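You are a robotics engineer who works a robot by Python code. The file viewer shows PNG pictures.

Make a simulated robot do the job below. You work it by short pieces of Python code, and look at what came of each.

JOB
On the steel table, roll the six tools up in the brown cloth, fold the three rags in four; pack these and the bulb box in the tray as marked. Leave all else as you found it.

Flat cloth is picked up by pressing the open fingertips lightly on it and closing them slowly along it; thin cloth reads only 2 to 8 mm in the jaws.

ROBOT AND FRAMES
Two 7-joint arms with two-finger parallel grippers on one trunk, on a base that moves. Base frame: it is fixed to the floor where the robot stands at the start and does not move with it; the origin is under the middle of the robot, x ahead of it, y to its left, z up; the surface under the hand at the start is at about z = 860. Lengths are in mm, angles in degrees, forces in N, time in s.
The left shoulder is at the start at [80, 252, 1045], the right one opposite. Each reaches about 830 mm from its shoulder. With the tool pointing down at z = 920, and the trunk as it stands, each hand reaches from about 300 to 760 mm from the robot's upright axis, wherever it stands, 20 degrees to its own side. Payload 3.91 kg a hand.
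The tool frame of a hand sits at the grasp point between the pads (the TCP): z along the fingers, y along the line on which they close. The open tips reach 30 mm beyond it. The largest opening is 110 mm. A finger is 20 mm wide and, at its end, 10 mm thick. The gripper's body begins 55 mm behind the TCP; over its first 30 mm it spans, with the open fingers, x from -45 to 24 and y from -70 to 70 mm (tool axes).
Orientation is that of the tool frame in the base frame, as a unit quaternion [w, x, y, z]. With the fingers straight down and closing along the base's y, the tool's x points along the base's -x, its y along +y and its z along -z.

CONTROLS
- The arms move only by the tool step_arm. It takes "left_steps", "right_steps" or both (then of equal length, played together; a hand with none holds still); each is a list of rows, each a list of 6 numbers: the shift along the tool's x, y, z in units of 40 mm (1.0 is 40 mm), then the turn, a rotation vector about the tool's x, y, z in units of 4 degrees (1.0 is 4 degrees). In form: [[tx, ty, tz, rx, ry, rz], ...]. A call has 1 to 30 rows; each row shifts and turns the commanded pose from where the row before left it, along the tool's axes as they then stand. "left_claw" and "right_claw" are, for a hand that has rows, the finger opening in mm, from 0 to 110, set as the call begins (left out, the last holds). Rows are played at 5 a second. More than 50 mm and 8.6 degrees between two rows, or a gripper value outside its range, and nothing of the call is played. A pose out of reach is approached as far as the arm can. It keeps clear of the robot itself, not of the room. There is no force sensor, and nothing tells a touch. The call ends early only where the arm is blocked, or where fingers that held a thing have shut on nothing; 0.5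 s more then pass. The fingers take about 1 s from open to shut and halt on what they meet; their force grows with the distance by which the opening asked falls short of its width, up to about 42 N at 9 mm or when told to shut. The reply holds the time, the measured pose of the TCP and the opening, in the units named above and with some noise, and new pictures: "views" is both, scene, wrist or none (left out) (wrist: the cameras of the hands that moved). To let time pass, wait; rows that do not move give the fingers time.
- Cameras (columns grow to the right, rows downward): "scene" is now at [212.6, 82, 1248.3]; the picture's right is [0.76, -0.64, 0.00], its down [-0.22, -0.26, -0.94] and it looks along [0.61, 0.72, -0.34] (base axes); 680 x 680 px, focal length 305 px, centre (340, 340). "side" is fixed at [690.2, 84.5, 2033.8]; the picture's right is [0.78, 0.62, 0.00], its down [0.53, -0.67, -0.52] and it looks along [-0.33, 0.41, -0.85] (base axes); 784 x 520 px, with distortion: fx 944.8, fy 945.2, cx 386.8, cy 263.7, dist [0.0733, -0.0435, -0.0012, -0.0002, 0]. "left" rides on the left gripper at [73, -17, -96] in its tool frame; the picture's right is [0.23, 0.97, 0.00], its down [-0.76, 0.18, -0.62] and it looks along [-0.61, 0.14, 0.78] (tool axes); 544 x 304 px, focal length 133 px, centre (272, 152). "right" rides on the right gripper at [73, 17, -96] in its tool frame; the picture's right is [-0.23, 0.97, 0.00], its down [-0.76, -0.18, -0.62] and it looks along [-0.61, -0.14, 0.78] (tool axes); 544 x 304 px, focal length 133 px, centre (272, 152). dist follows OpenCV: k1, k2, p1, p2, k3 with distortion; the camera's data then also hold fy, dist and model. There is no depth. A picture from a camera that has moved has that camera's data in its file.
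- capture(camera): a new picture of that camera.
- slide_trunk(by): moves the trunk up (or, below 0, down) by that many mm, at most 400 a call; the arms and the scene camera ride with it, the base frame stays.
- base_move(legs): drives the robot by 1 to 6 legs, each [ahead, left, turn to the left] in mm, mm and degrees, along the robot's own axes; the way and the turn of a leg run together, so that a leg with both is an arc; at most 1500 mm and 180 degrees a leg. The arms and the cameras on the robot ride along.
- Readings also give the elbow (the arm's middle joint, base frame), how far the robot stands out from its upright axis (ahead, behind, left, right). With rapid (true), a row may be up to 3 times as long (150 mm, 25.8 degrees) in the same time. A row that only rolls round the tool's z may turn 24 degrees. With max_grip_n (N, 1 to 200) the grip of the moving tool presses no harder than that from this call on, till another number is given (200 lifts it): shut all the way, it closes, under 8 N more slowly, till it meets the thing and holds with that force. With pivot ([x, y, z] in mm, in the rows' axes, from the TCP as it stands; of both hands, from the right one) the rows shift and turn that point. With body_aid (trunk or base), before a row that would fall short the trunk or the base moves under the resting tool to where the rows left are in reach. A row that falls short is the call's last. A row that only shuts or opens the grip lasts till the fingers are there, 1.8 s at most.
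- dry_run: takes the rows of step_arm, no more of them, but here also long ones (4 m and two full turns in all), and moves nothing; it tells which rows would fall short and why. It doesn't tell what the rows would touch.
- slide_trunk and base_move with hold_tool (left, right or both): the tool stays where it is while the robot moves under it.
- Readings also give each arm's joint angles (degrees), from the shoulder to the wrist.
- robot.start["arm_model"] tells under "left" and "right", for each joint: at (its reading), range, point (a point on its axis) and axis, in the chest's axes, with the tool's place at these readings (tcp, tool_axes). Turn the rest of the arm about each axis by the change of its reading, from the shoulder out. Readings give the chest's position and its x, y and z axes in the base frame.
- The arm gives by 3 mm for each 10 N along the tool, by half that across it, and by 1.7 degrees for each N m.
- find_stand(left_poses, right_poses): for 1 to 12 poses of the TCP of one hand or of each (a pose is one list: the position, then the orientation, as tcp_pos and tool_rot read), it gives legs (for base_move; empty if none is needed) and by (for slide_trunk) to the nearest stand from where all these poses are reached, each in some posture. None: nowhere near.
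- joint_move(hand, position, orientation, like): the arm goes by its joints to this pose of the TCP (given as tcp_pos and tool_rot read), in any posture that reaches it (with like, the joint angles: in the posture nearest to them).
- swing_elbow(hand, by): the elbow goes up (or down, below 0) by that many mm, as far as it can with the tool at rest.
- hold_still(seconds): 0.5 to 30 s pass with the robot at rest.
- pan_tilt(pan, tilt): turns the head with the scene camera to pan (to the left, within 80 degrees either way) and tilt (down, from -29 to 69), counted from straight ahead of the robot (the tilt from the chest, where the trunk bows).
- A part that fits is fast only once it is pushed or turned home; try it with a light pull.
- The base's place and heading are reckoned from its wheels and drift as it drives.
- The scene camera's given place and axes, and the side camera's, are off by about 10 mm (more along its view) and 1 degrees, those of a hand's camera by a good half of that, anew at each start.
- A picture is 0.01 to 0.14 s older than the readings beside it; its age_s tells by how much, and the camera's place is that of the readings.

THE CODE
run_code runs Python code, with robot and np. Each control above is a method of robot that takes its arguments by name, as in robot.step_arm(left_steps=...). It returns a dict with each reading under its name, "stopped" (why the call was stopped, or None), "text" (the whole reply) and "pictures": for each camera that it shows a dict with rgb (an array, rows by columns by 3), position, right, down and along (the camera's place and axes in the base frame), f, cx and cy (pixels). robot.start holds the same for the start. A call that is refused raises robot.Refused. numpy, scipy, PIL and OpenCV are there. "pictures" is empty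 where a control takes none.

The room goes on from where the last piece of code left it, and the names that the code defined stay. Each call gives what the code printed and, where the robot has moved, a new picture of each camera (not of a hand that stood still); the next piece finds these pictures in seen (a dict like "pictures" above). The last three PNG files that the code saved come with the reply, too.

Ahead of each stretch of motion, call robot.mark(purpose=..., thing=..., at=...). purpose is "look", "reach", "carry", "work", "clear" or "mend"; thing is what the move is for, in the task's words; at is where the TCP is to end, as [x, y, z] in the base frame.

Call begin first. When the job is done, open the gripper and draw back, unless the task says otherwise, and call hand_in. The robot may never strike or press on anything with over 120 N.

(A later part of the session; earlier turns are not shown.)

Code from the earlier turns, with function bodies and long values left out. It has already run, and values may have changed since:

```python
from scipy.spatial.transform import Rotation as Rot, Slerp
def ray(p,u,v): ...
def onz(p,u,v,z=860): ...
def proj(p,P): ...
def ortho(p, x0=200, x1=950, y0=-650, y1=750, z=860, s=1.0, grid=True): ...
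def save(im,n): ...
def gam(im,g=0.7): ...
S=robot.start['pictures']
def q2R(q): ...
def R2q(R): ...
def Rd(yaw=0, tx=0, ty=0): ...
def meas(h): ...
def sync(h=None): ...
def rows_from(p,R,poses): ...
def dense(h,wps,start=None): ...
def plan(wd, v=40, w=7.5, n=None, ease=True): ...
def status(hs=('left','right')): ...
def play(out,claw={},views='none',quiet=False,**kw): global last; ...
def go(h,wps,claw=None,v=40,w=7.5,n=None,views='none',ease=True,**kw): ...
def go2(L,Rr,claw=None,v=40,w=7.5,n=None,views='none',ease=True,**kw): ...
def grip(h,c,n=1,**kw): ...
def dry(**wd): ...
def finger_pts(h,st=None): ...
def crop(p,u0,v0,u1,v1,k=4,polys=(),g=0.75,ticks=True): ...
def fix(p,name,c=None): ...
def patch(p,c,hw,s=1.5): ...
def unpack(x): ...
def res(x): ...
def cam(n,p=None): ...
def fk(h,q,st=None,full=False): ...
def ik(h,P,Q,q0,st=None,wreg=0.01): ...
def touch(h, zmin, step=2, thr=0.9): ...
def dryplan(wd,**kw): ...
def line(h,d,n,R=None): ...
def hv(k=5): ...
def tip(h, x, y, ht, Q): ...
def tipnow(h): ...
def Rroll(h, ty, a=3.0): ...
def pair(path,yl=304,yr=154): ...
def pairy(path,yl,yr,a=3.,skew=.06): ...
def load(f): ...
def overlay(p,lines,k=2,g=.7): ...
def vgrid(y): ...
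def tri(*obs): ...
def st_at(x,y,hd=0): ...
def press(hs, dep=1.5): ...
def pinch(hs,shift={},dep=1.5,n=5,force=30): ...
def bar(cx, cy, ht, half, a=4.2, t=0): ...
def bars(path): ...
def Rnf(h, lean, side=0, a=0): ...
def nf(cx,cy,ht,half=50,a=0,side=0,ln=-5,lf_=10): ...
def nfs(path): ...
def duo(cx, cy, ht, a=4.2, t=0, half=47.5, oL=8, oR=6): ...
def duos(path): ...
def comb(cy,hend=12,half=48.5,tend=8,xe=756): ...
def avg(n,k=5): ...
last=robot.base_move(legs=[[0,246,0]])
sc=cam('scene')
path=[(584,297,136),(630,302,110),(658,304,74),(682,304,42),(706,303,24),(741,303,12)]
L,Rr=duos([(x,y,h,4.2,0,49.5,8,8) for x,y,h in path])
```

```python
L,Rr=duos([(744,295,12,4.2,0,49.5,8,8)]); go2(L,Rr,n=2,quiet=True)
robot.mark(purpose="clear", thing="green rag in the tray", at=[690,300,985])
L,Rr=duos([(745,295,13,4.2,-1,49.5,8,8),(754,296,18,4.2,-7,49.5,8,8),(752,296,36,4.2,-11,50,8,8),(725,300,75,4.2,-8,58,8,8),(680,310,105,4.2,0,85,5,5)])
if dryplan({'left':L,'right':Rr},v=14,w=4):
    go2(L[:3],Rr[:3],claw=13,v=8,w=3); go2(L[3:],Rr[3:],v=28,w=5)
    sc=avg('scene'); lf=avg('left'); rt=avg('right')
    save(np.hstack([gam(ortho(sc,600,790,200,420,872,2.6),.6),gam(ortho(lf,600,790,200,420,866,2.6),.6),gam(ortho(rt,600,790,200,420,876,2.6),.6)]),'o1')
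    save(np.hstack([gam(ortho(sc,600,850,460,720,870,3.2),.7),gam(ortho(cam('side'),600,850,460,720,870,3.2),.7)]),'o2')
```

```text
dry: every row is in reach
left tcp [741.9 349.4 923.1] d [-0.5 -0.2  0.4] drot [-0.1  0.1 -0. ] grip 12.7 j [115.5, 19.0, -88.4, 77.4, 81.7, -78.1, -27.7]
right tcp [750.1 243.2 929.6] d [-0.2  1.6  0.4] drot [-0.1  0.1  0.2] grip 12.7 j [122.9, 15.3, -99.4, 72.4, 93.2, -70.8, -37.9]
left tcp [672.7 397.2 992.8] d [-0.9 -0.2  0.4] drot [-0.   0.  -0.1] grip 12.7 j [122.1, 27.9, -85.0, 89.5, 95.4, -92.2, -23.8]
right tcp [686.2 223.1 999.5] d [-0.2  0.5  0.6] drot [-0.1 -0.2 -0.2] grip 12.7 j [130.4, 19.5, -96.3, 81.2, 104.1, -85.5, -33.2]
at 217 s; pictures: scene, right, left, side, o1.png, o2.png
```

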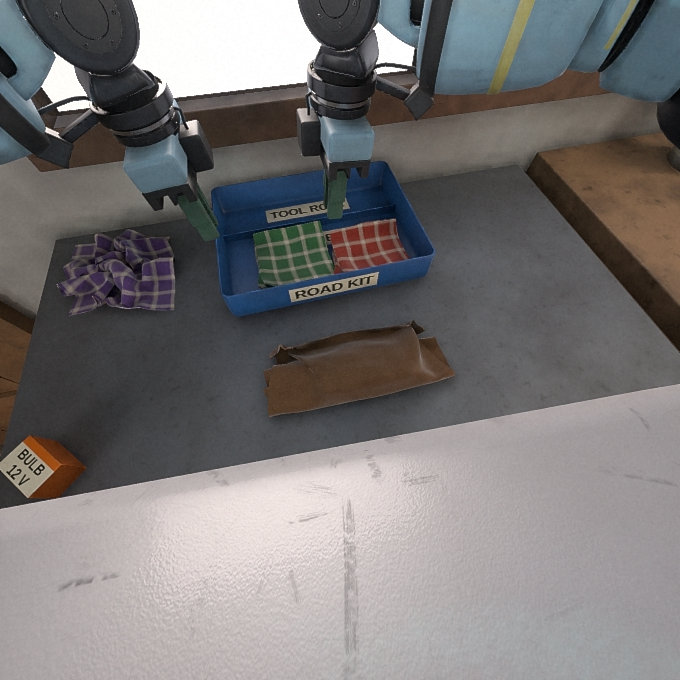

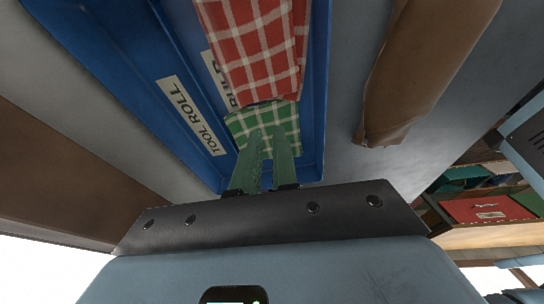

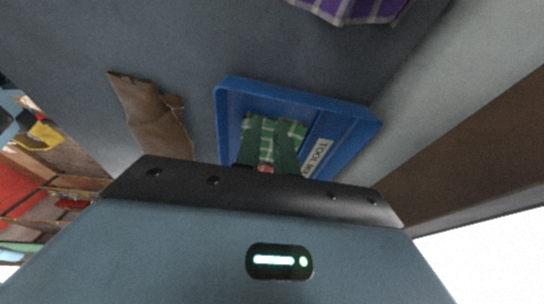

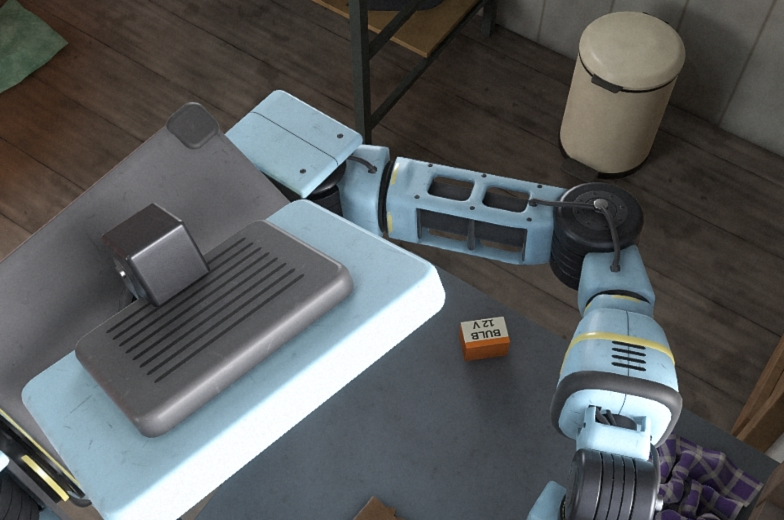

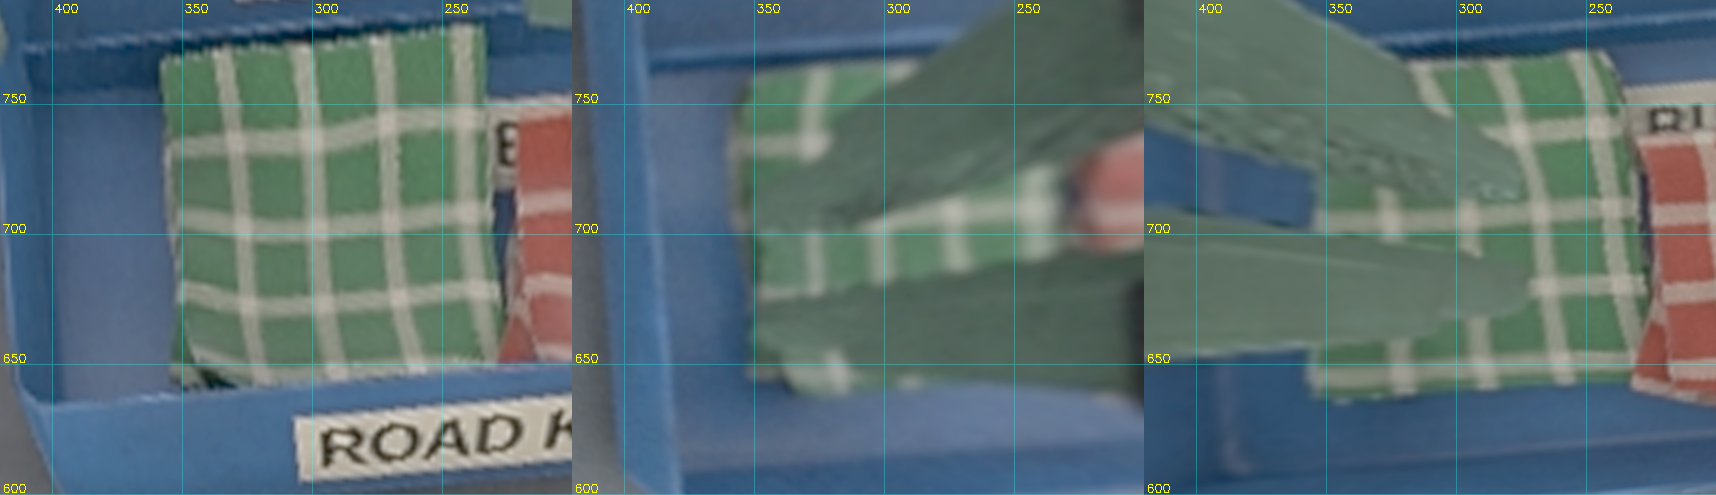

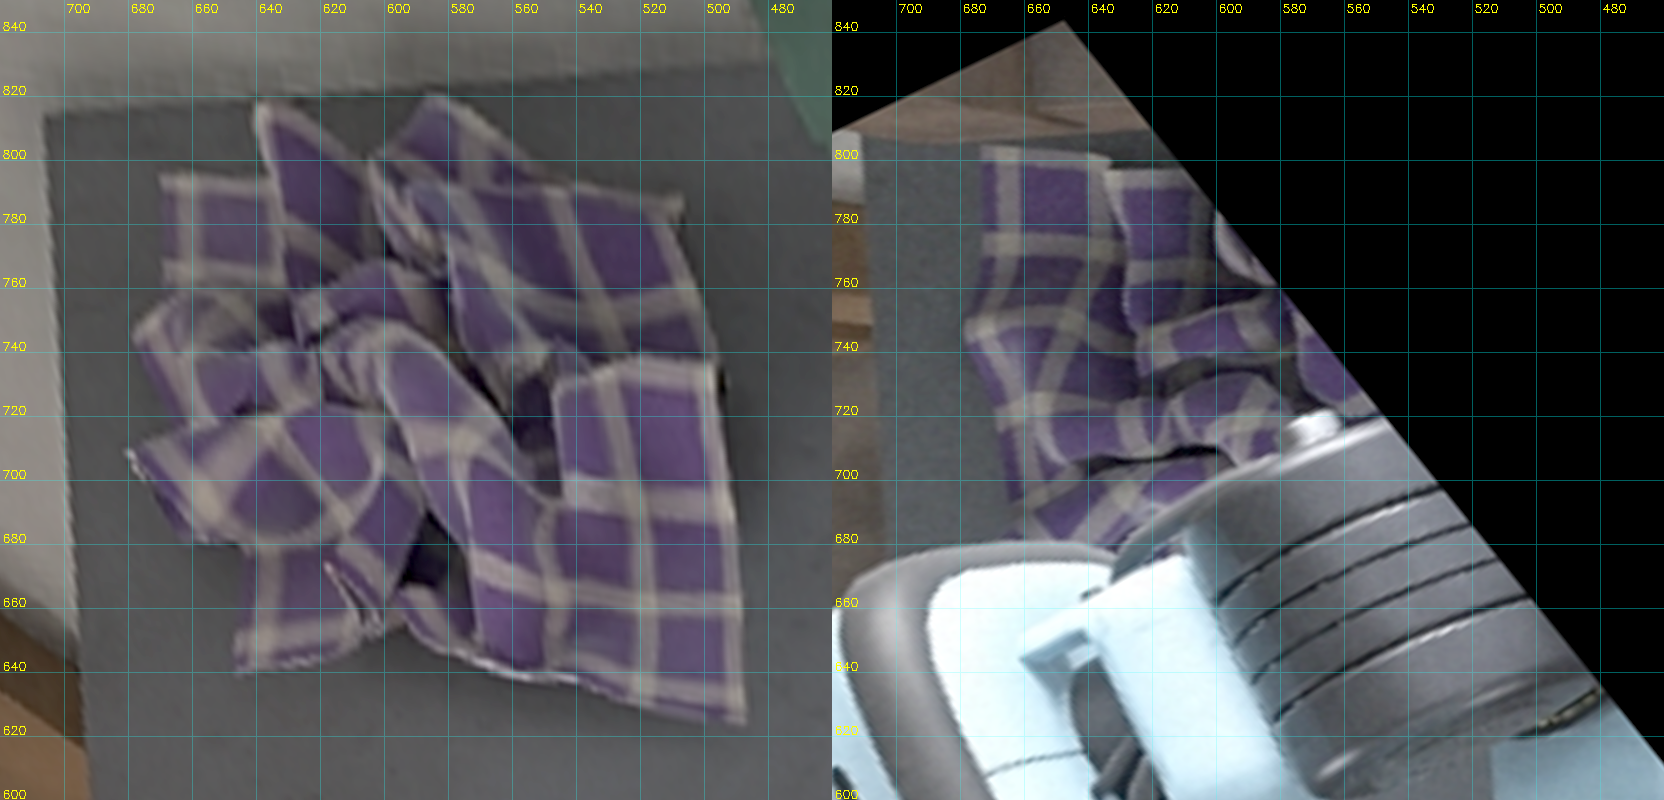

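```python
print(onz(sc,174.5,310,862),onz(sc,69,315,862))
sS=fix(S['side'],'side'); l25=fix(load('pics/025_left.json'),'left')
save(np.hstack([gam(ortho(sS,610,740,470,690,863,4),.7),gam(ortho(l25,610,740,470,690,858,4),.7)]),'o2')
QR=Rot.from_euler('x',10,degrees=True)*Rd(84)
QL=Rd(-15)
L=[tip('left',665,540,95,Rd(-55)),tip('left',658,630,45,QL),tip('left',658,634,0,QL)]
Rr=[tip('right',650,380,100,Rd(88)),tip('right',655,500,45,QR),tip('right',655,505,0,QR)]
dryplan({'left':L,'right':Rr},v=40,w=8)
```

```text
[628.7  489.75 862.  ] [647.65 652.76 862.  ]
dry: right hand would fall short: row 7, 8, 9 (row 7: the arm would meet the robot's body; short by 26.0 mm and 2.0 degrees; no clear posture reaches the last pose from here; it does with the base 71.0 mm ahead and 71.0 to the left and the trunk moved by -150.0; with body_aid the robot looks for a place from which the rows are in reach)
at 217 s; pictures: scene, side, o2.png
```

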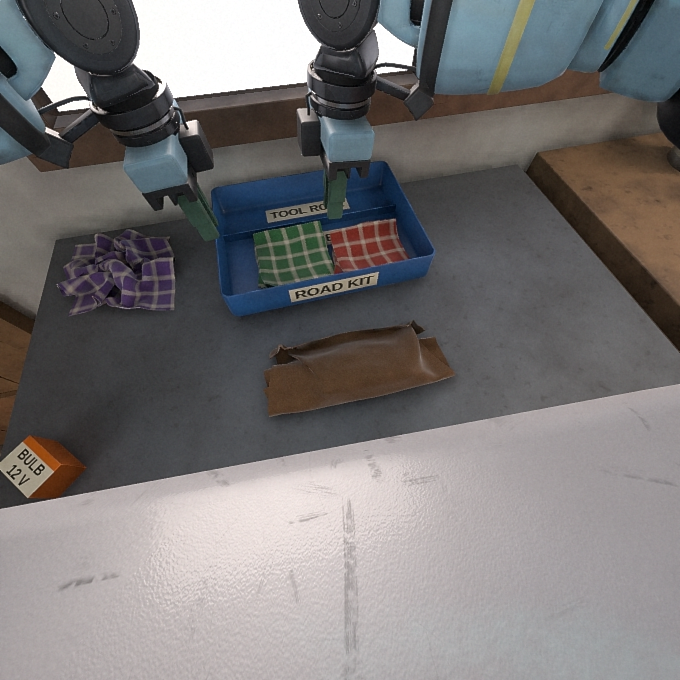

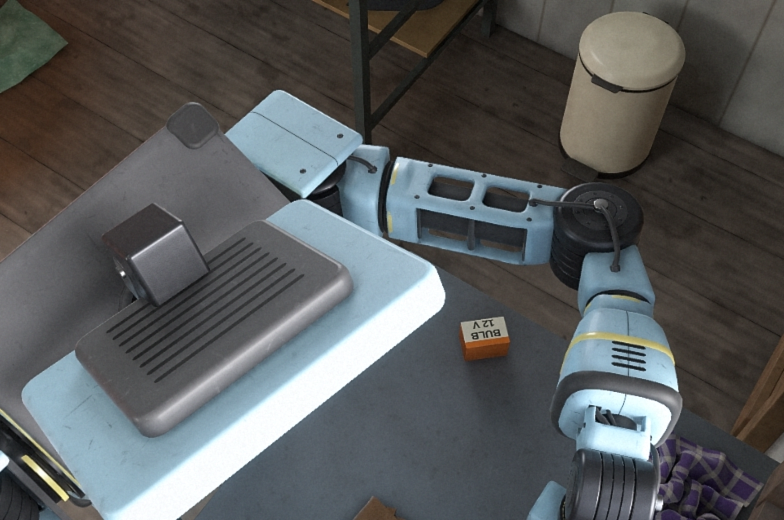

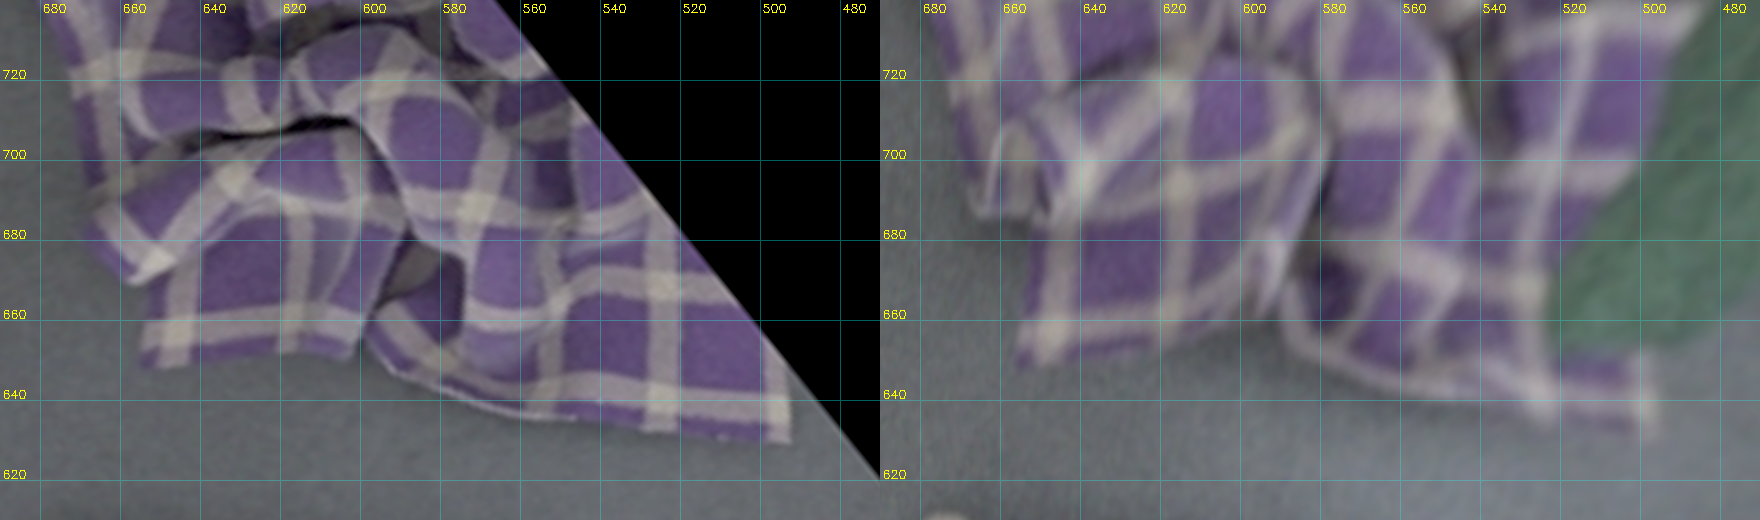

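```python
p=avg('side'); save(p['rgb'],'a.png')
p2=avg('scene'); save(p2['rgb'],'b.png')
```

```text
at 217 s; pictures: a.png.png, b.png.png
```

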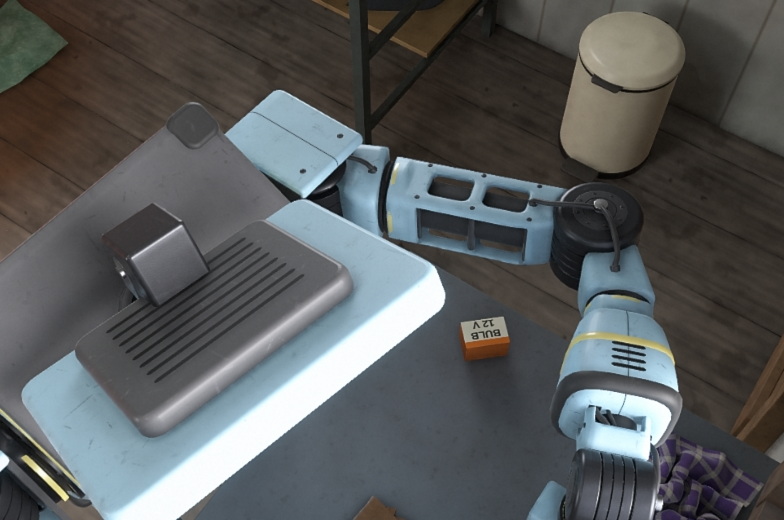

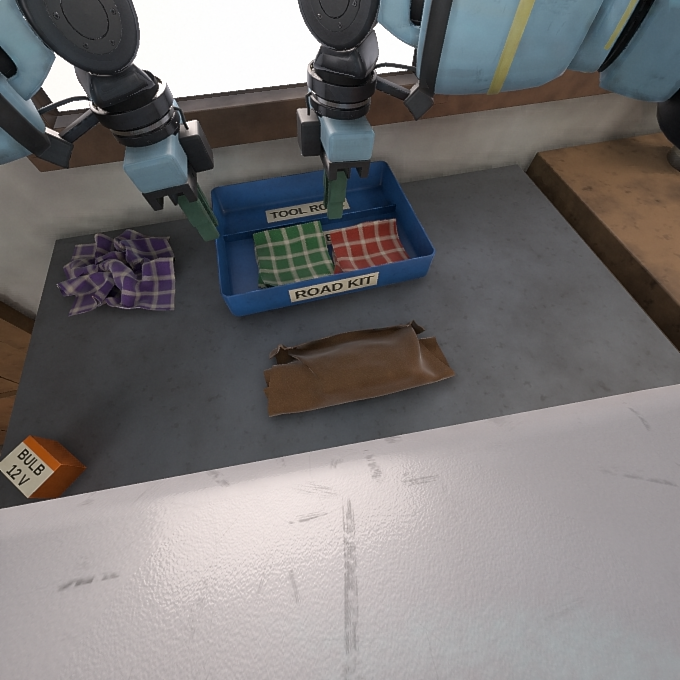

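```python
sc=p2
im1=ortho(sc,580,860,440,720,z=863,s=3.2)
lf=avg('left')
im2=ortho(lf,580,860,440,720,z=863,s=3.2)
save(np.hstack([gam(im1,0.7),gam(im2,0.7)]),'a')
save(gam(crop(sc,40,215,200,330,6),0.7),'b')
save(gam(crop(sc,200,150,450,330,5),0.8),'c')
status()
print(last['text'])
```

```text
left tcp [672.7 397.2 992.8] d [-0.9 -0.2  0.4] drot [-0.   0.  -0.1] grip 12.7 j [122.1, 27.9, -85.0, 89.5, 95.4, -92.2, -23.8]
right tcp [686.2 223.1 999.5] d [-0.2  0.5  0.6] drot [-0.1 -0.2 -0.2] grip 12.7 j [130.4, 19.5, -96.3, 81.2, 104.1, -85.5, -33.2]
clock: 217.3
left_tcp_pos: [672.7, 397.2, 992.8]
left_tool_rot: [0.032, 0.681, 0.731, -0.03]
left_grip_width: 12.7
left_joint angles: [122.1, 27.9, -85.0, 89.5, 95.4, -92.2, -23.8]
left_elbow: [501.9, 669.0, 1143.0]
right_tcp_pos: [686.2, 223.1, 999.5]
right_tool_rot: [-0.03, 0.731, -0.681, -0.03]
right_grip_width: 12.7
right_joint angles: [130.4, 19.5, -96.3, 81.2, 104.1, -85.5, -33.2]
right_elbow: [512.3, -47.0, 1185.0]
left joints allow a turn about the tool's z of: [140.0, -200.0]
right joints allow a turn about the tool's z of: [230.0, -140.0]
trunk travel left (down, up): [-386.0, 129.0]
robot x, y, heading: [128.9, 288.5, 0.1]
stands out: [620.0, 300.0, 450.0, 400.0]
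chest position: [177.2, 287.5, 1129.3]
chest axes: [[0.8811, 0.0005, -0.4729], [-0.0005, 1.0, 0.0002], [0.4729, 0.0001, 0.8811]]
head pan, tilt: [-9.9, 62.1]
at 217 s; pictures: a.png, b.png, c.png
```

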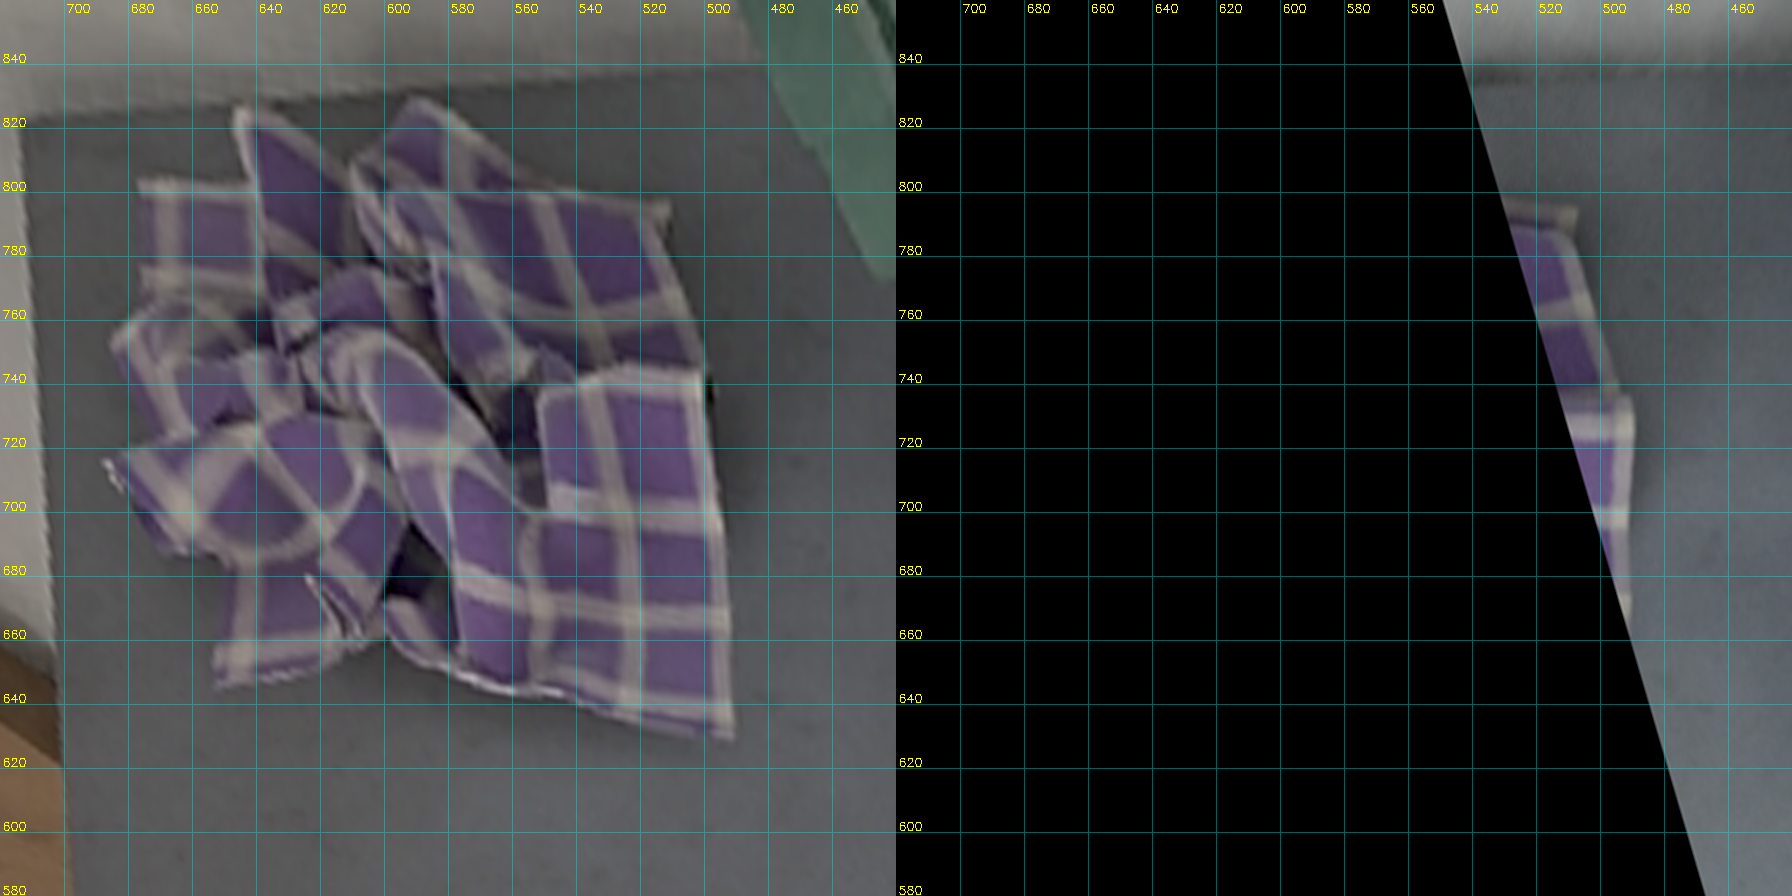

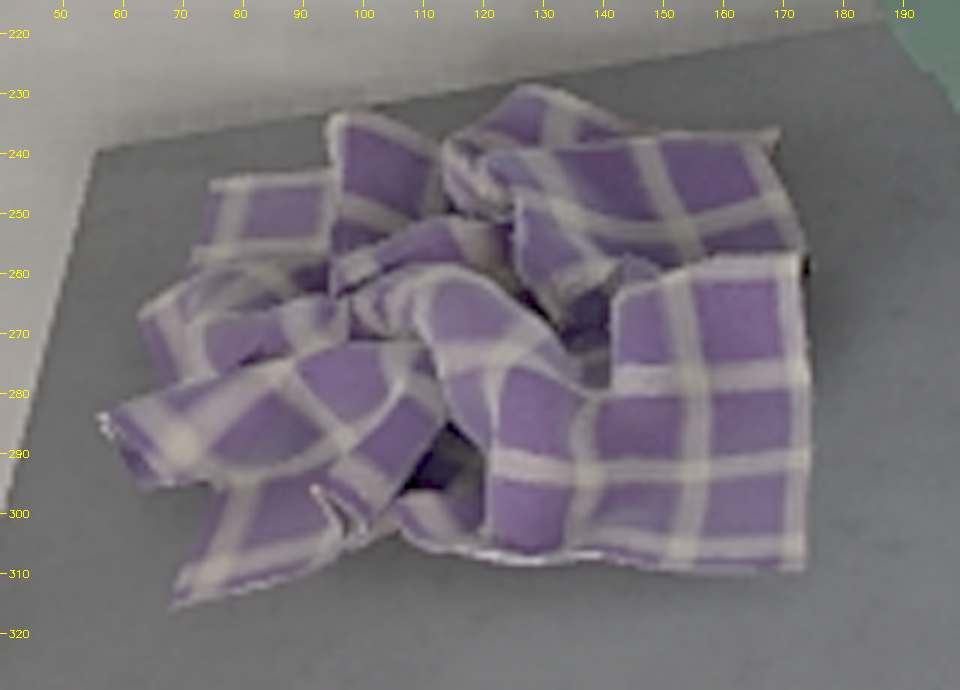

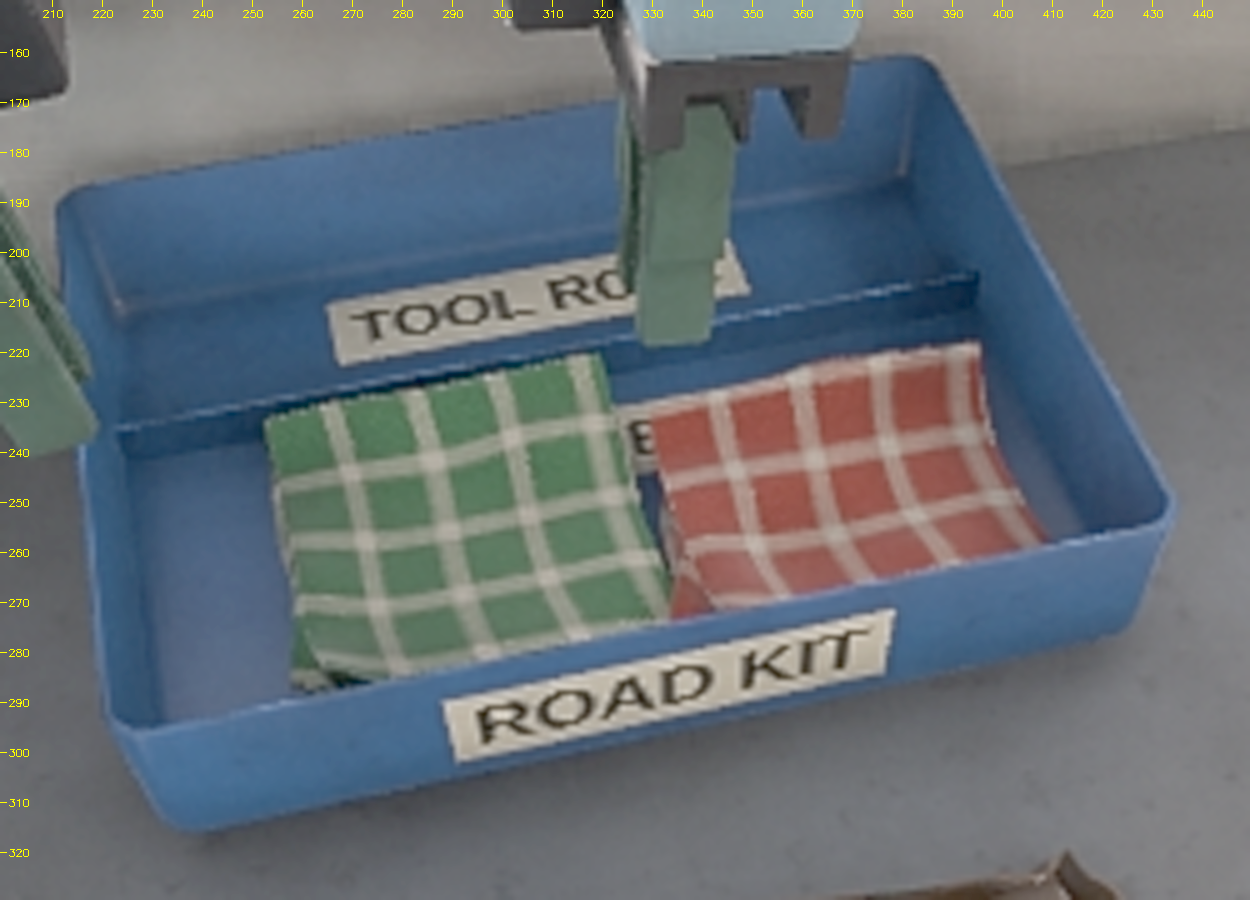

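```python
st=robot.start['pictures']
print(st.keys())
save(gam(st['side']['rgb'],0.6),'a')
save(gam(st['scene']['rgb'],0.7),'b')
print(robot.start['text'][:1500])
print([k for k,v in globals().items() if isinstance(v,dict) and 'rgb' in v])
```

```text
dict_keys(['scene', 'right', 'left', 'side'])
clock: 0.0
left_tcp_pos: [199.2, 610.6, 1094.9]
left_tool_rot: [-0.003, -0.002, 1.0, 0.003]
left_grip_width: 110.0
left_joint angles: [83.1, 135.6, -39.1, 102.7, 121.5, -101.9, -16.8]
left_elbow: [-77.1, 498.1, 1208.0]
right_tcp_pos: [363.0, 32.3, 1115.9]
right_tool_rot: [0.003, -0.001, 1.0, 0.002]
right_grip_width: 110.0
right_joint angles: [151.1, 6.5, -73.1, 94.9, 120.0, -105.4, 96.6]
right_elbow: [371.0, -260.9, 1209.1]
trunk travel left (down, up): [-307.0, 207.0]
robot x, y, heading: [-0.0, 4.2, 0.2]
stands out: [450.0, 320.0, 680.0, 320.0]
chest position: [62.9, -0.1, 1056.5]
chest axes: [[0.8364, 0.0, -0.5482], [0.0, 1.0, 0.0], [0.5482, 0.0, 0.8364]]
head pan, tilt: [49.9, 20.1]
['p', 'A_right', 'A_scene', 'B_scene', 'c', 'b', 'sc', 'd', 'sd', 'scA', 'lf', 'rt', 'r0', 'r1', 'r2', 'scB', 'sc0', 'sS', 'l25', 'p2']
at 217 s; pictures: a.png, b.png
```

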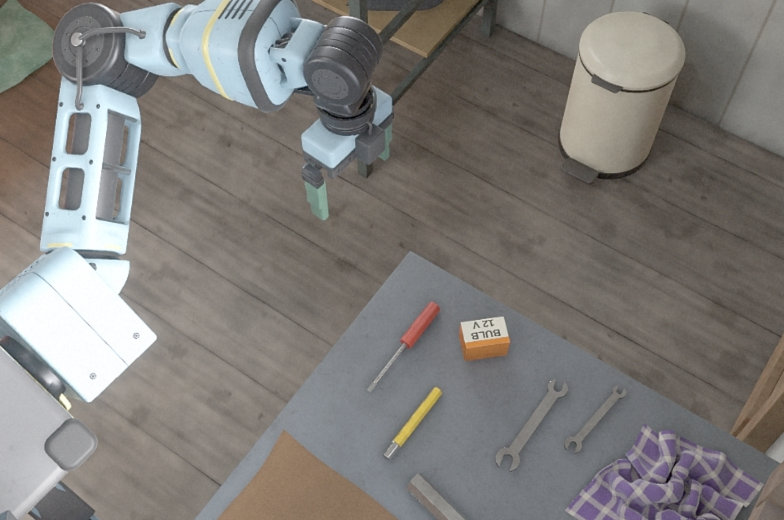

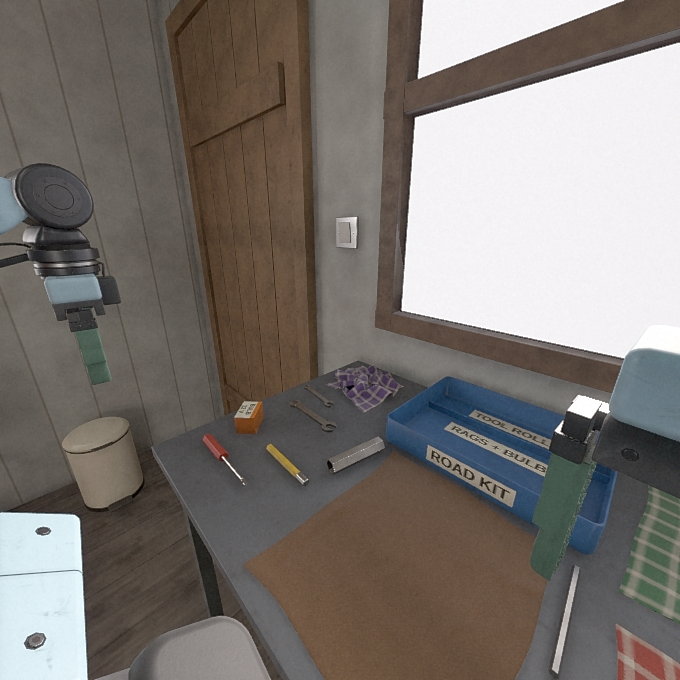

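```python
L0=fix(dict(st['left']),'left')
save(gam(crop(L0,0,0,544,304,3),0.55),'a')
save(gam(ortho(L0,-150,600,-450,900,z=150,s=1.0),0.5),'b')
save(gam(ortho(fix(dict(st['side']),'side'),-500,400,-100,1200,z=150,s=1.0),0.6),'c')
```

```text
at 217 s; pictures: a.png, b.png, c.png
```

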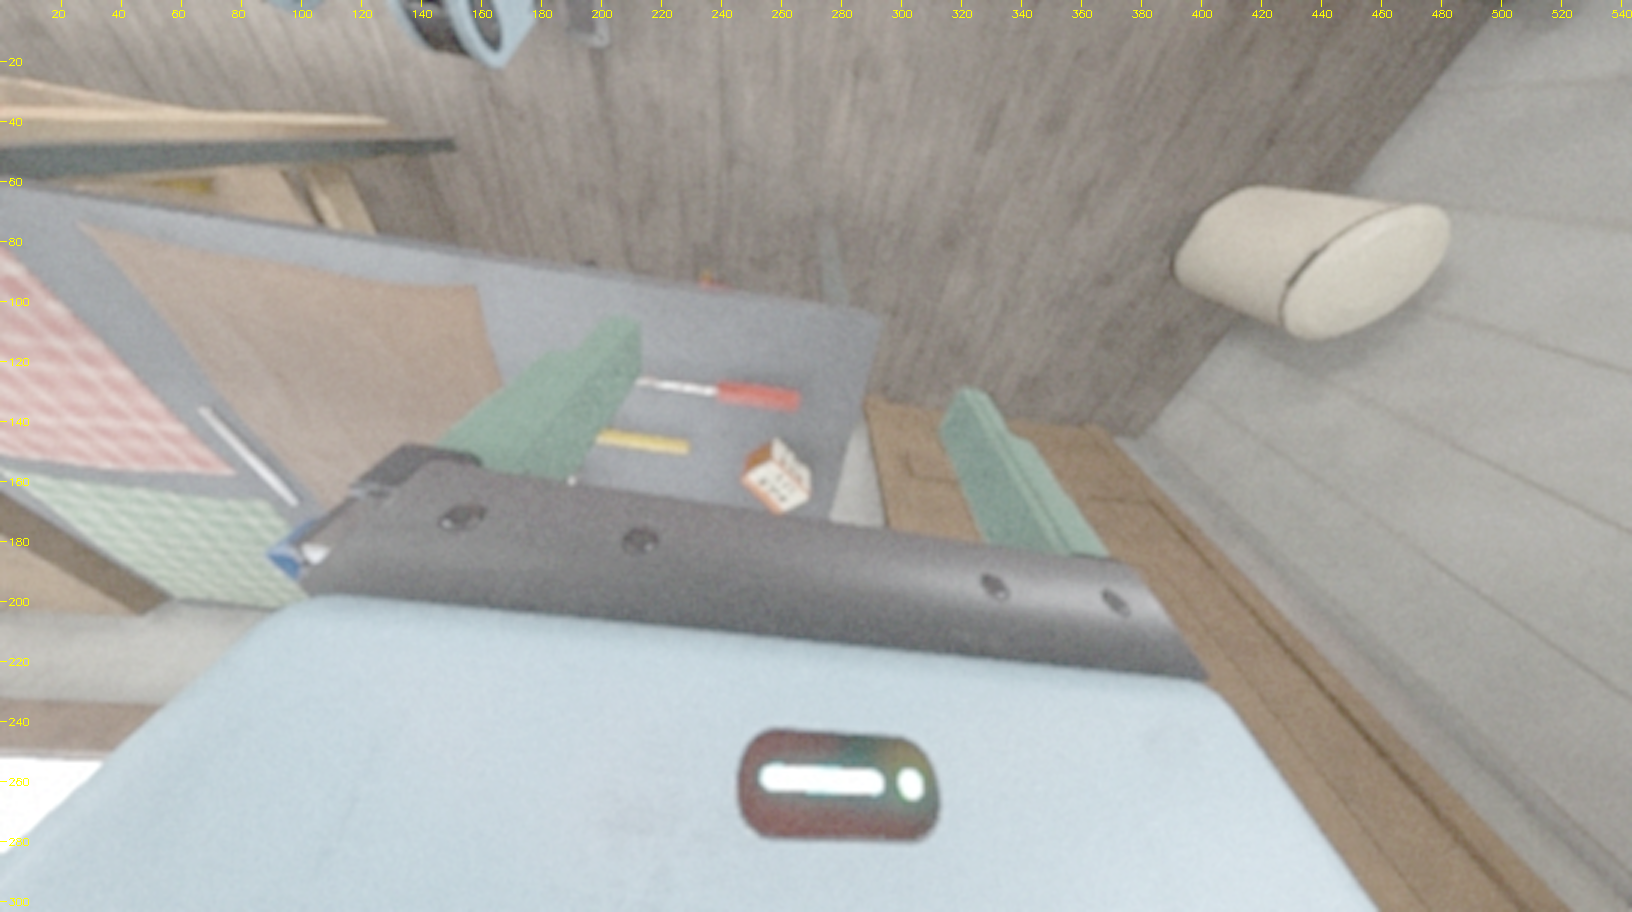

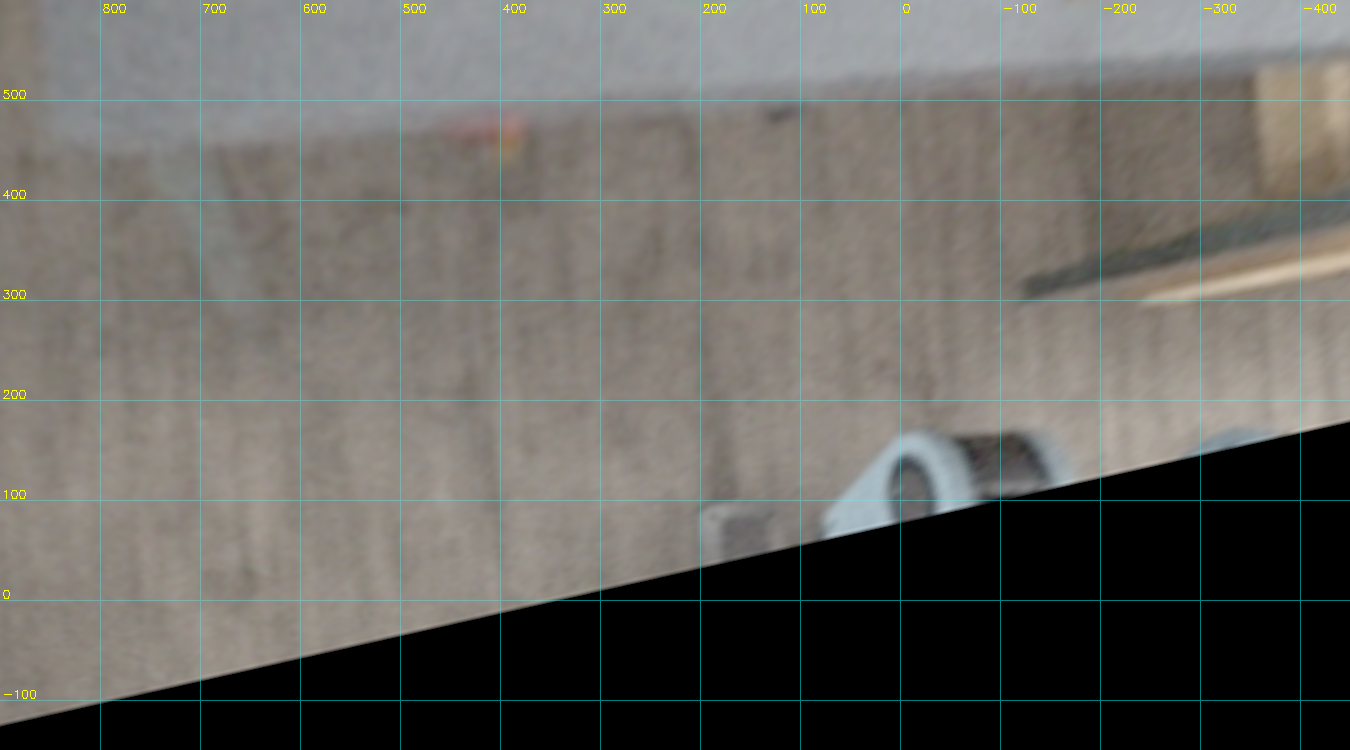

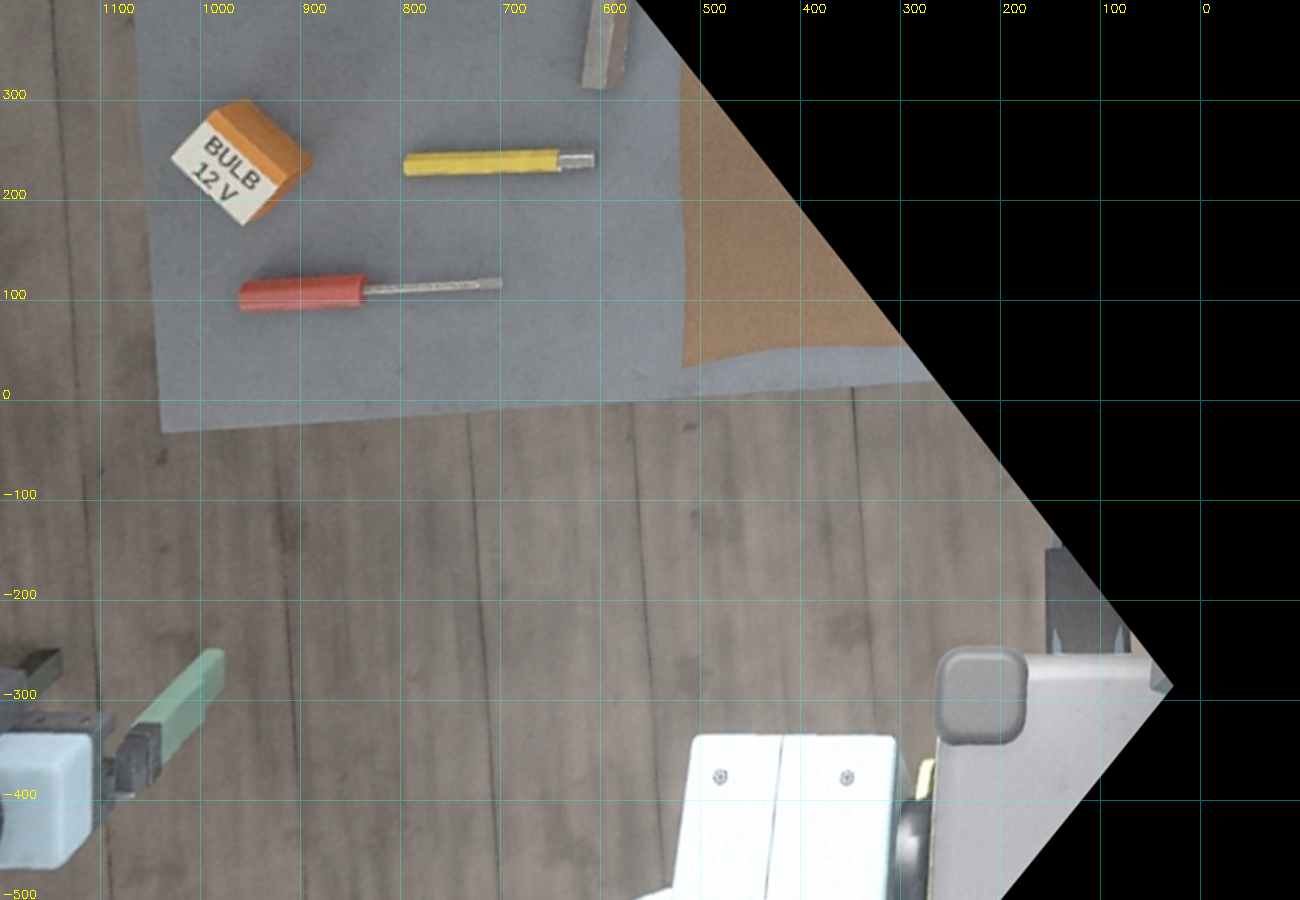

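```python
robot.mark(purpose='reach',thing='purple rag',at=[632,529,993])
last=robot.base_move(legs=[[-41,132,0]])
print(last['stopped'], last['robot x, y, heading'])
sync(); status()
robot.pan_tilt(pan=15,tilt=60)
sc=avg('scene'); save(gam(sc['rgb'],0.8),'a')
save(gam(ortho(sc,580,860,440,720,z=863,s=3.2),0.7),'b')
```

```text
stopped in leg 1: the robot was blocked (the scanner: something stands in the base's way); the commanded pose is now the measured one [88.8, 410.9, -0.2]
left tcp [635.  520.9 992.4] d [0. 0. 0.] drot [0. 0. 0.] grip 12.7 j [122.1, 27.8, -85.0, 89.4, 95.4, -92.3, -23.9]
right tcp [648.2 347.  999. ] d [0. 0. 0.] drot [0. 0. 0.] grip 12.7 j [130.3, 19.4, -96.3, 81.0, 104.1, -85.5, -33.3]
at 224 s; pictures: scene, right, left, side, a.png, b.png
```

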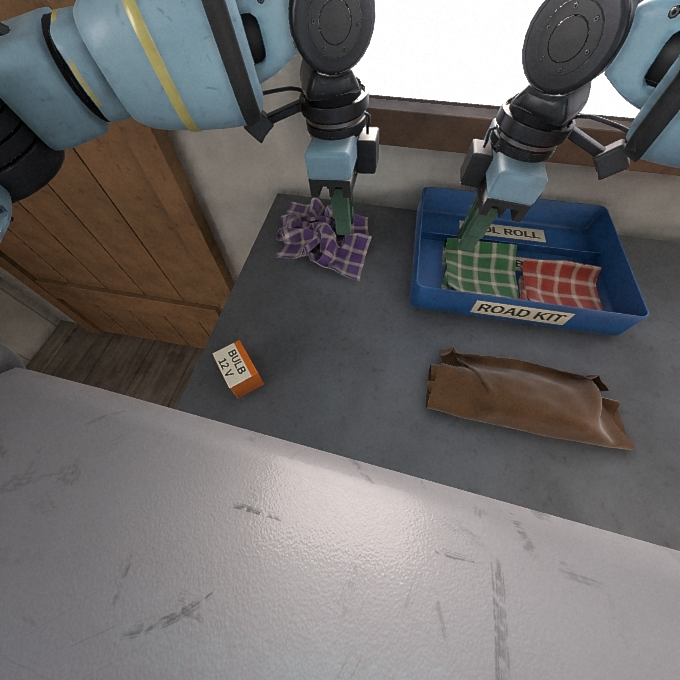

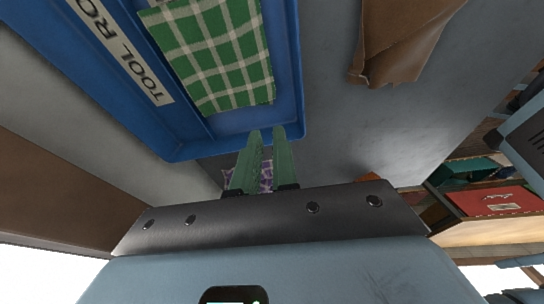

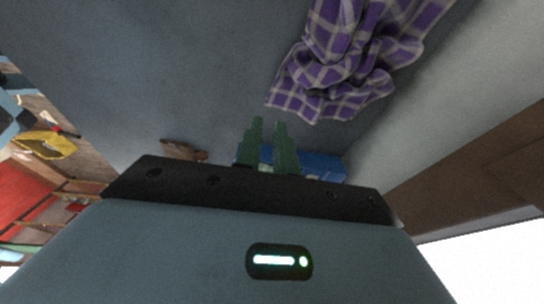

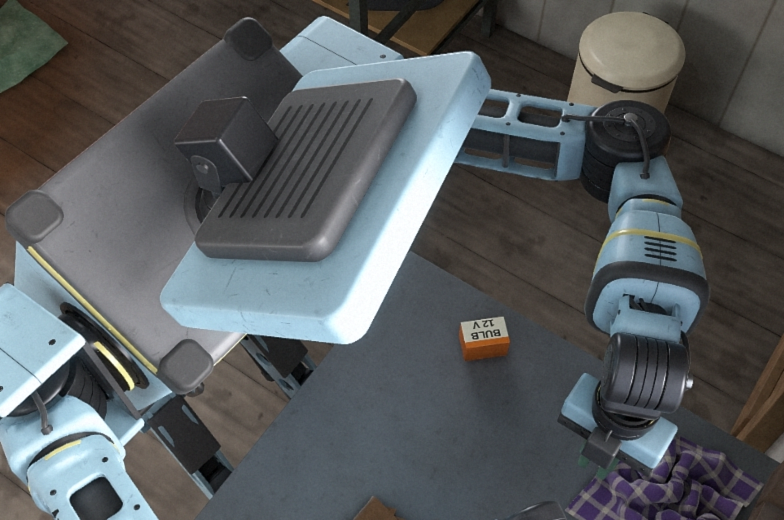

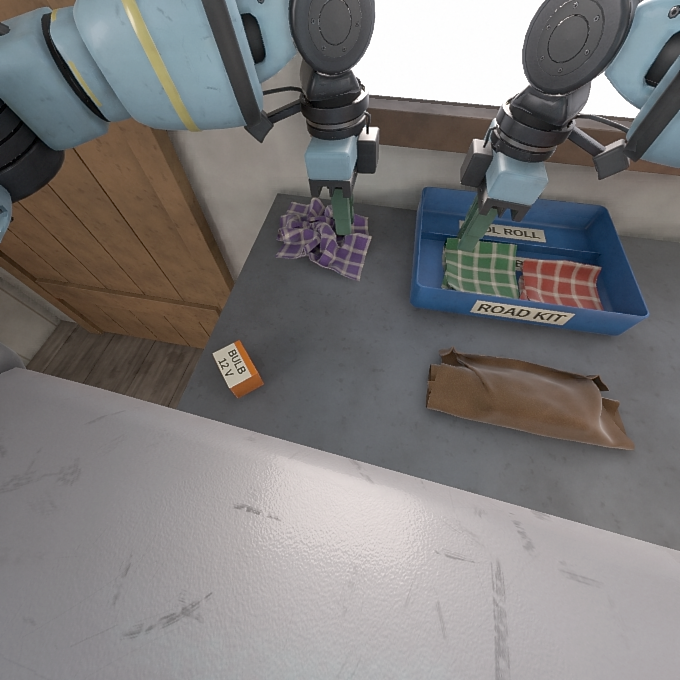

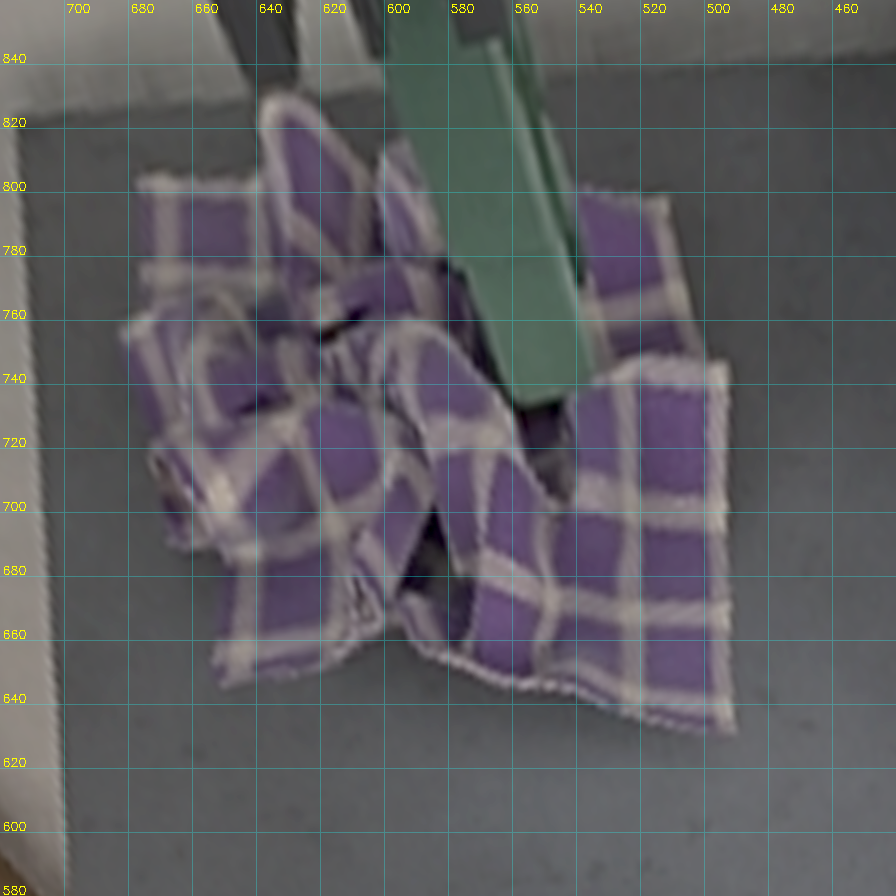

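```python
lf=avg('left'); sd=avg('side')
save(np.hstack([gam(ortho(lf,610,740,570,700,z=862,s=6),0.6),gam(ortho(sd,610,740,570,700,z=862,s=6),0.7)]),'a')
```

```text
at 224 s; pictures: a.png
```

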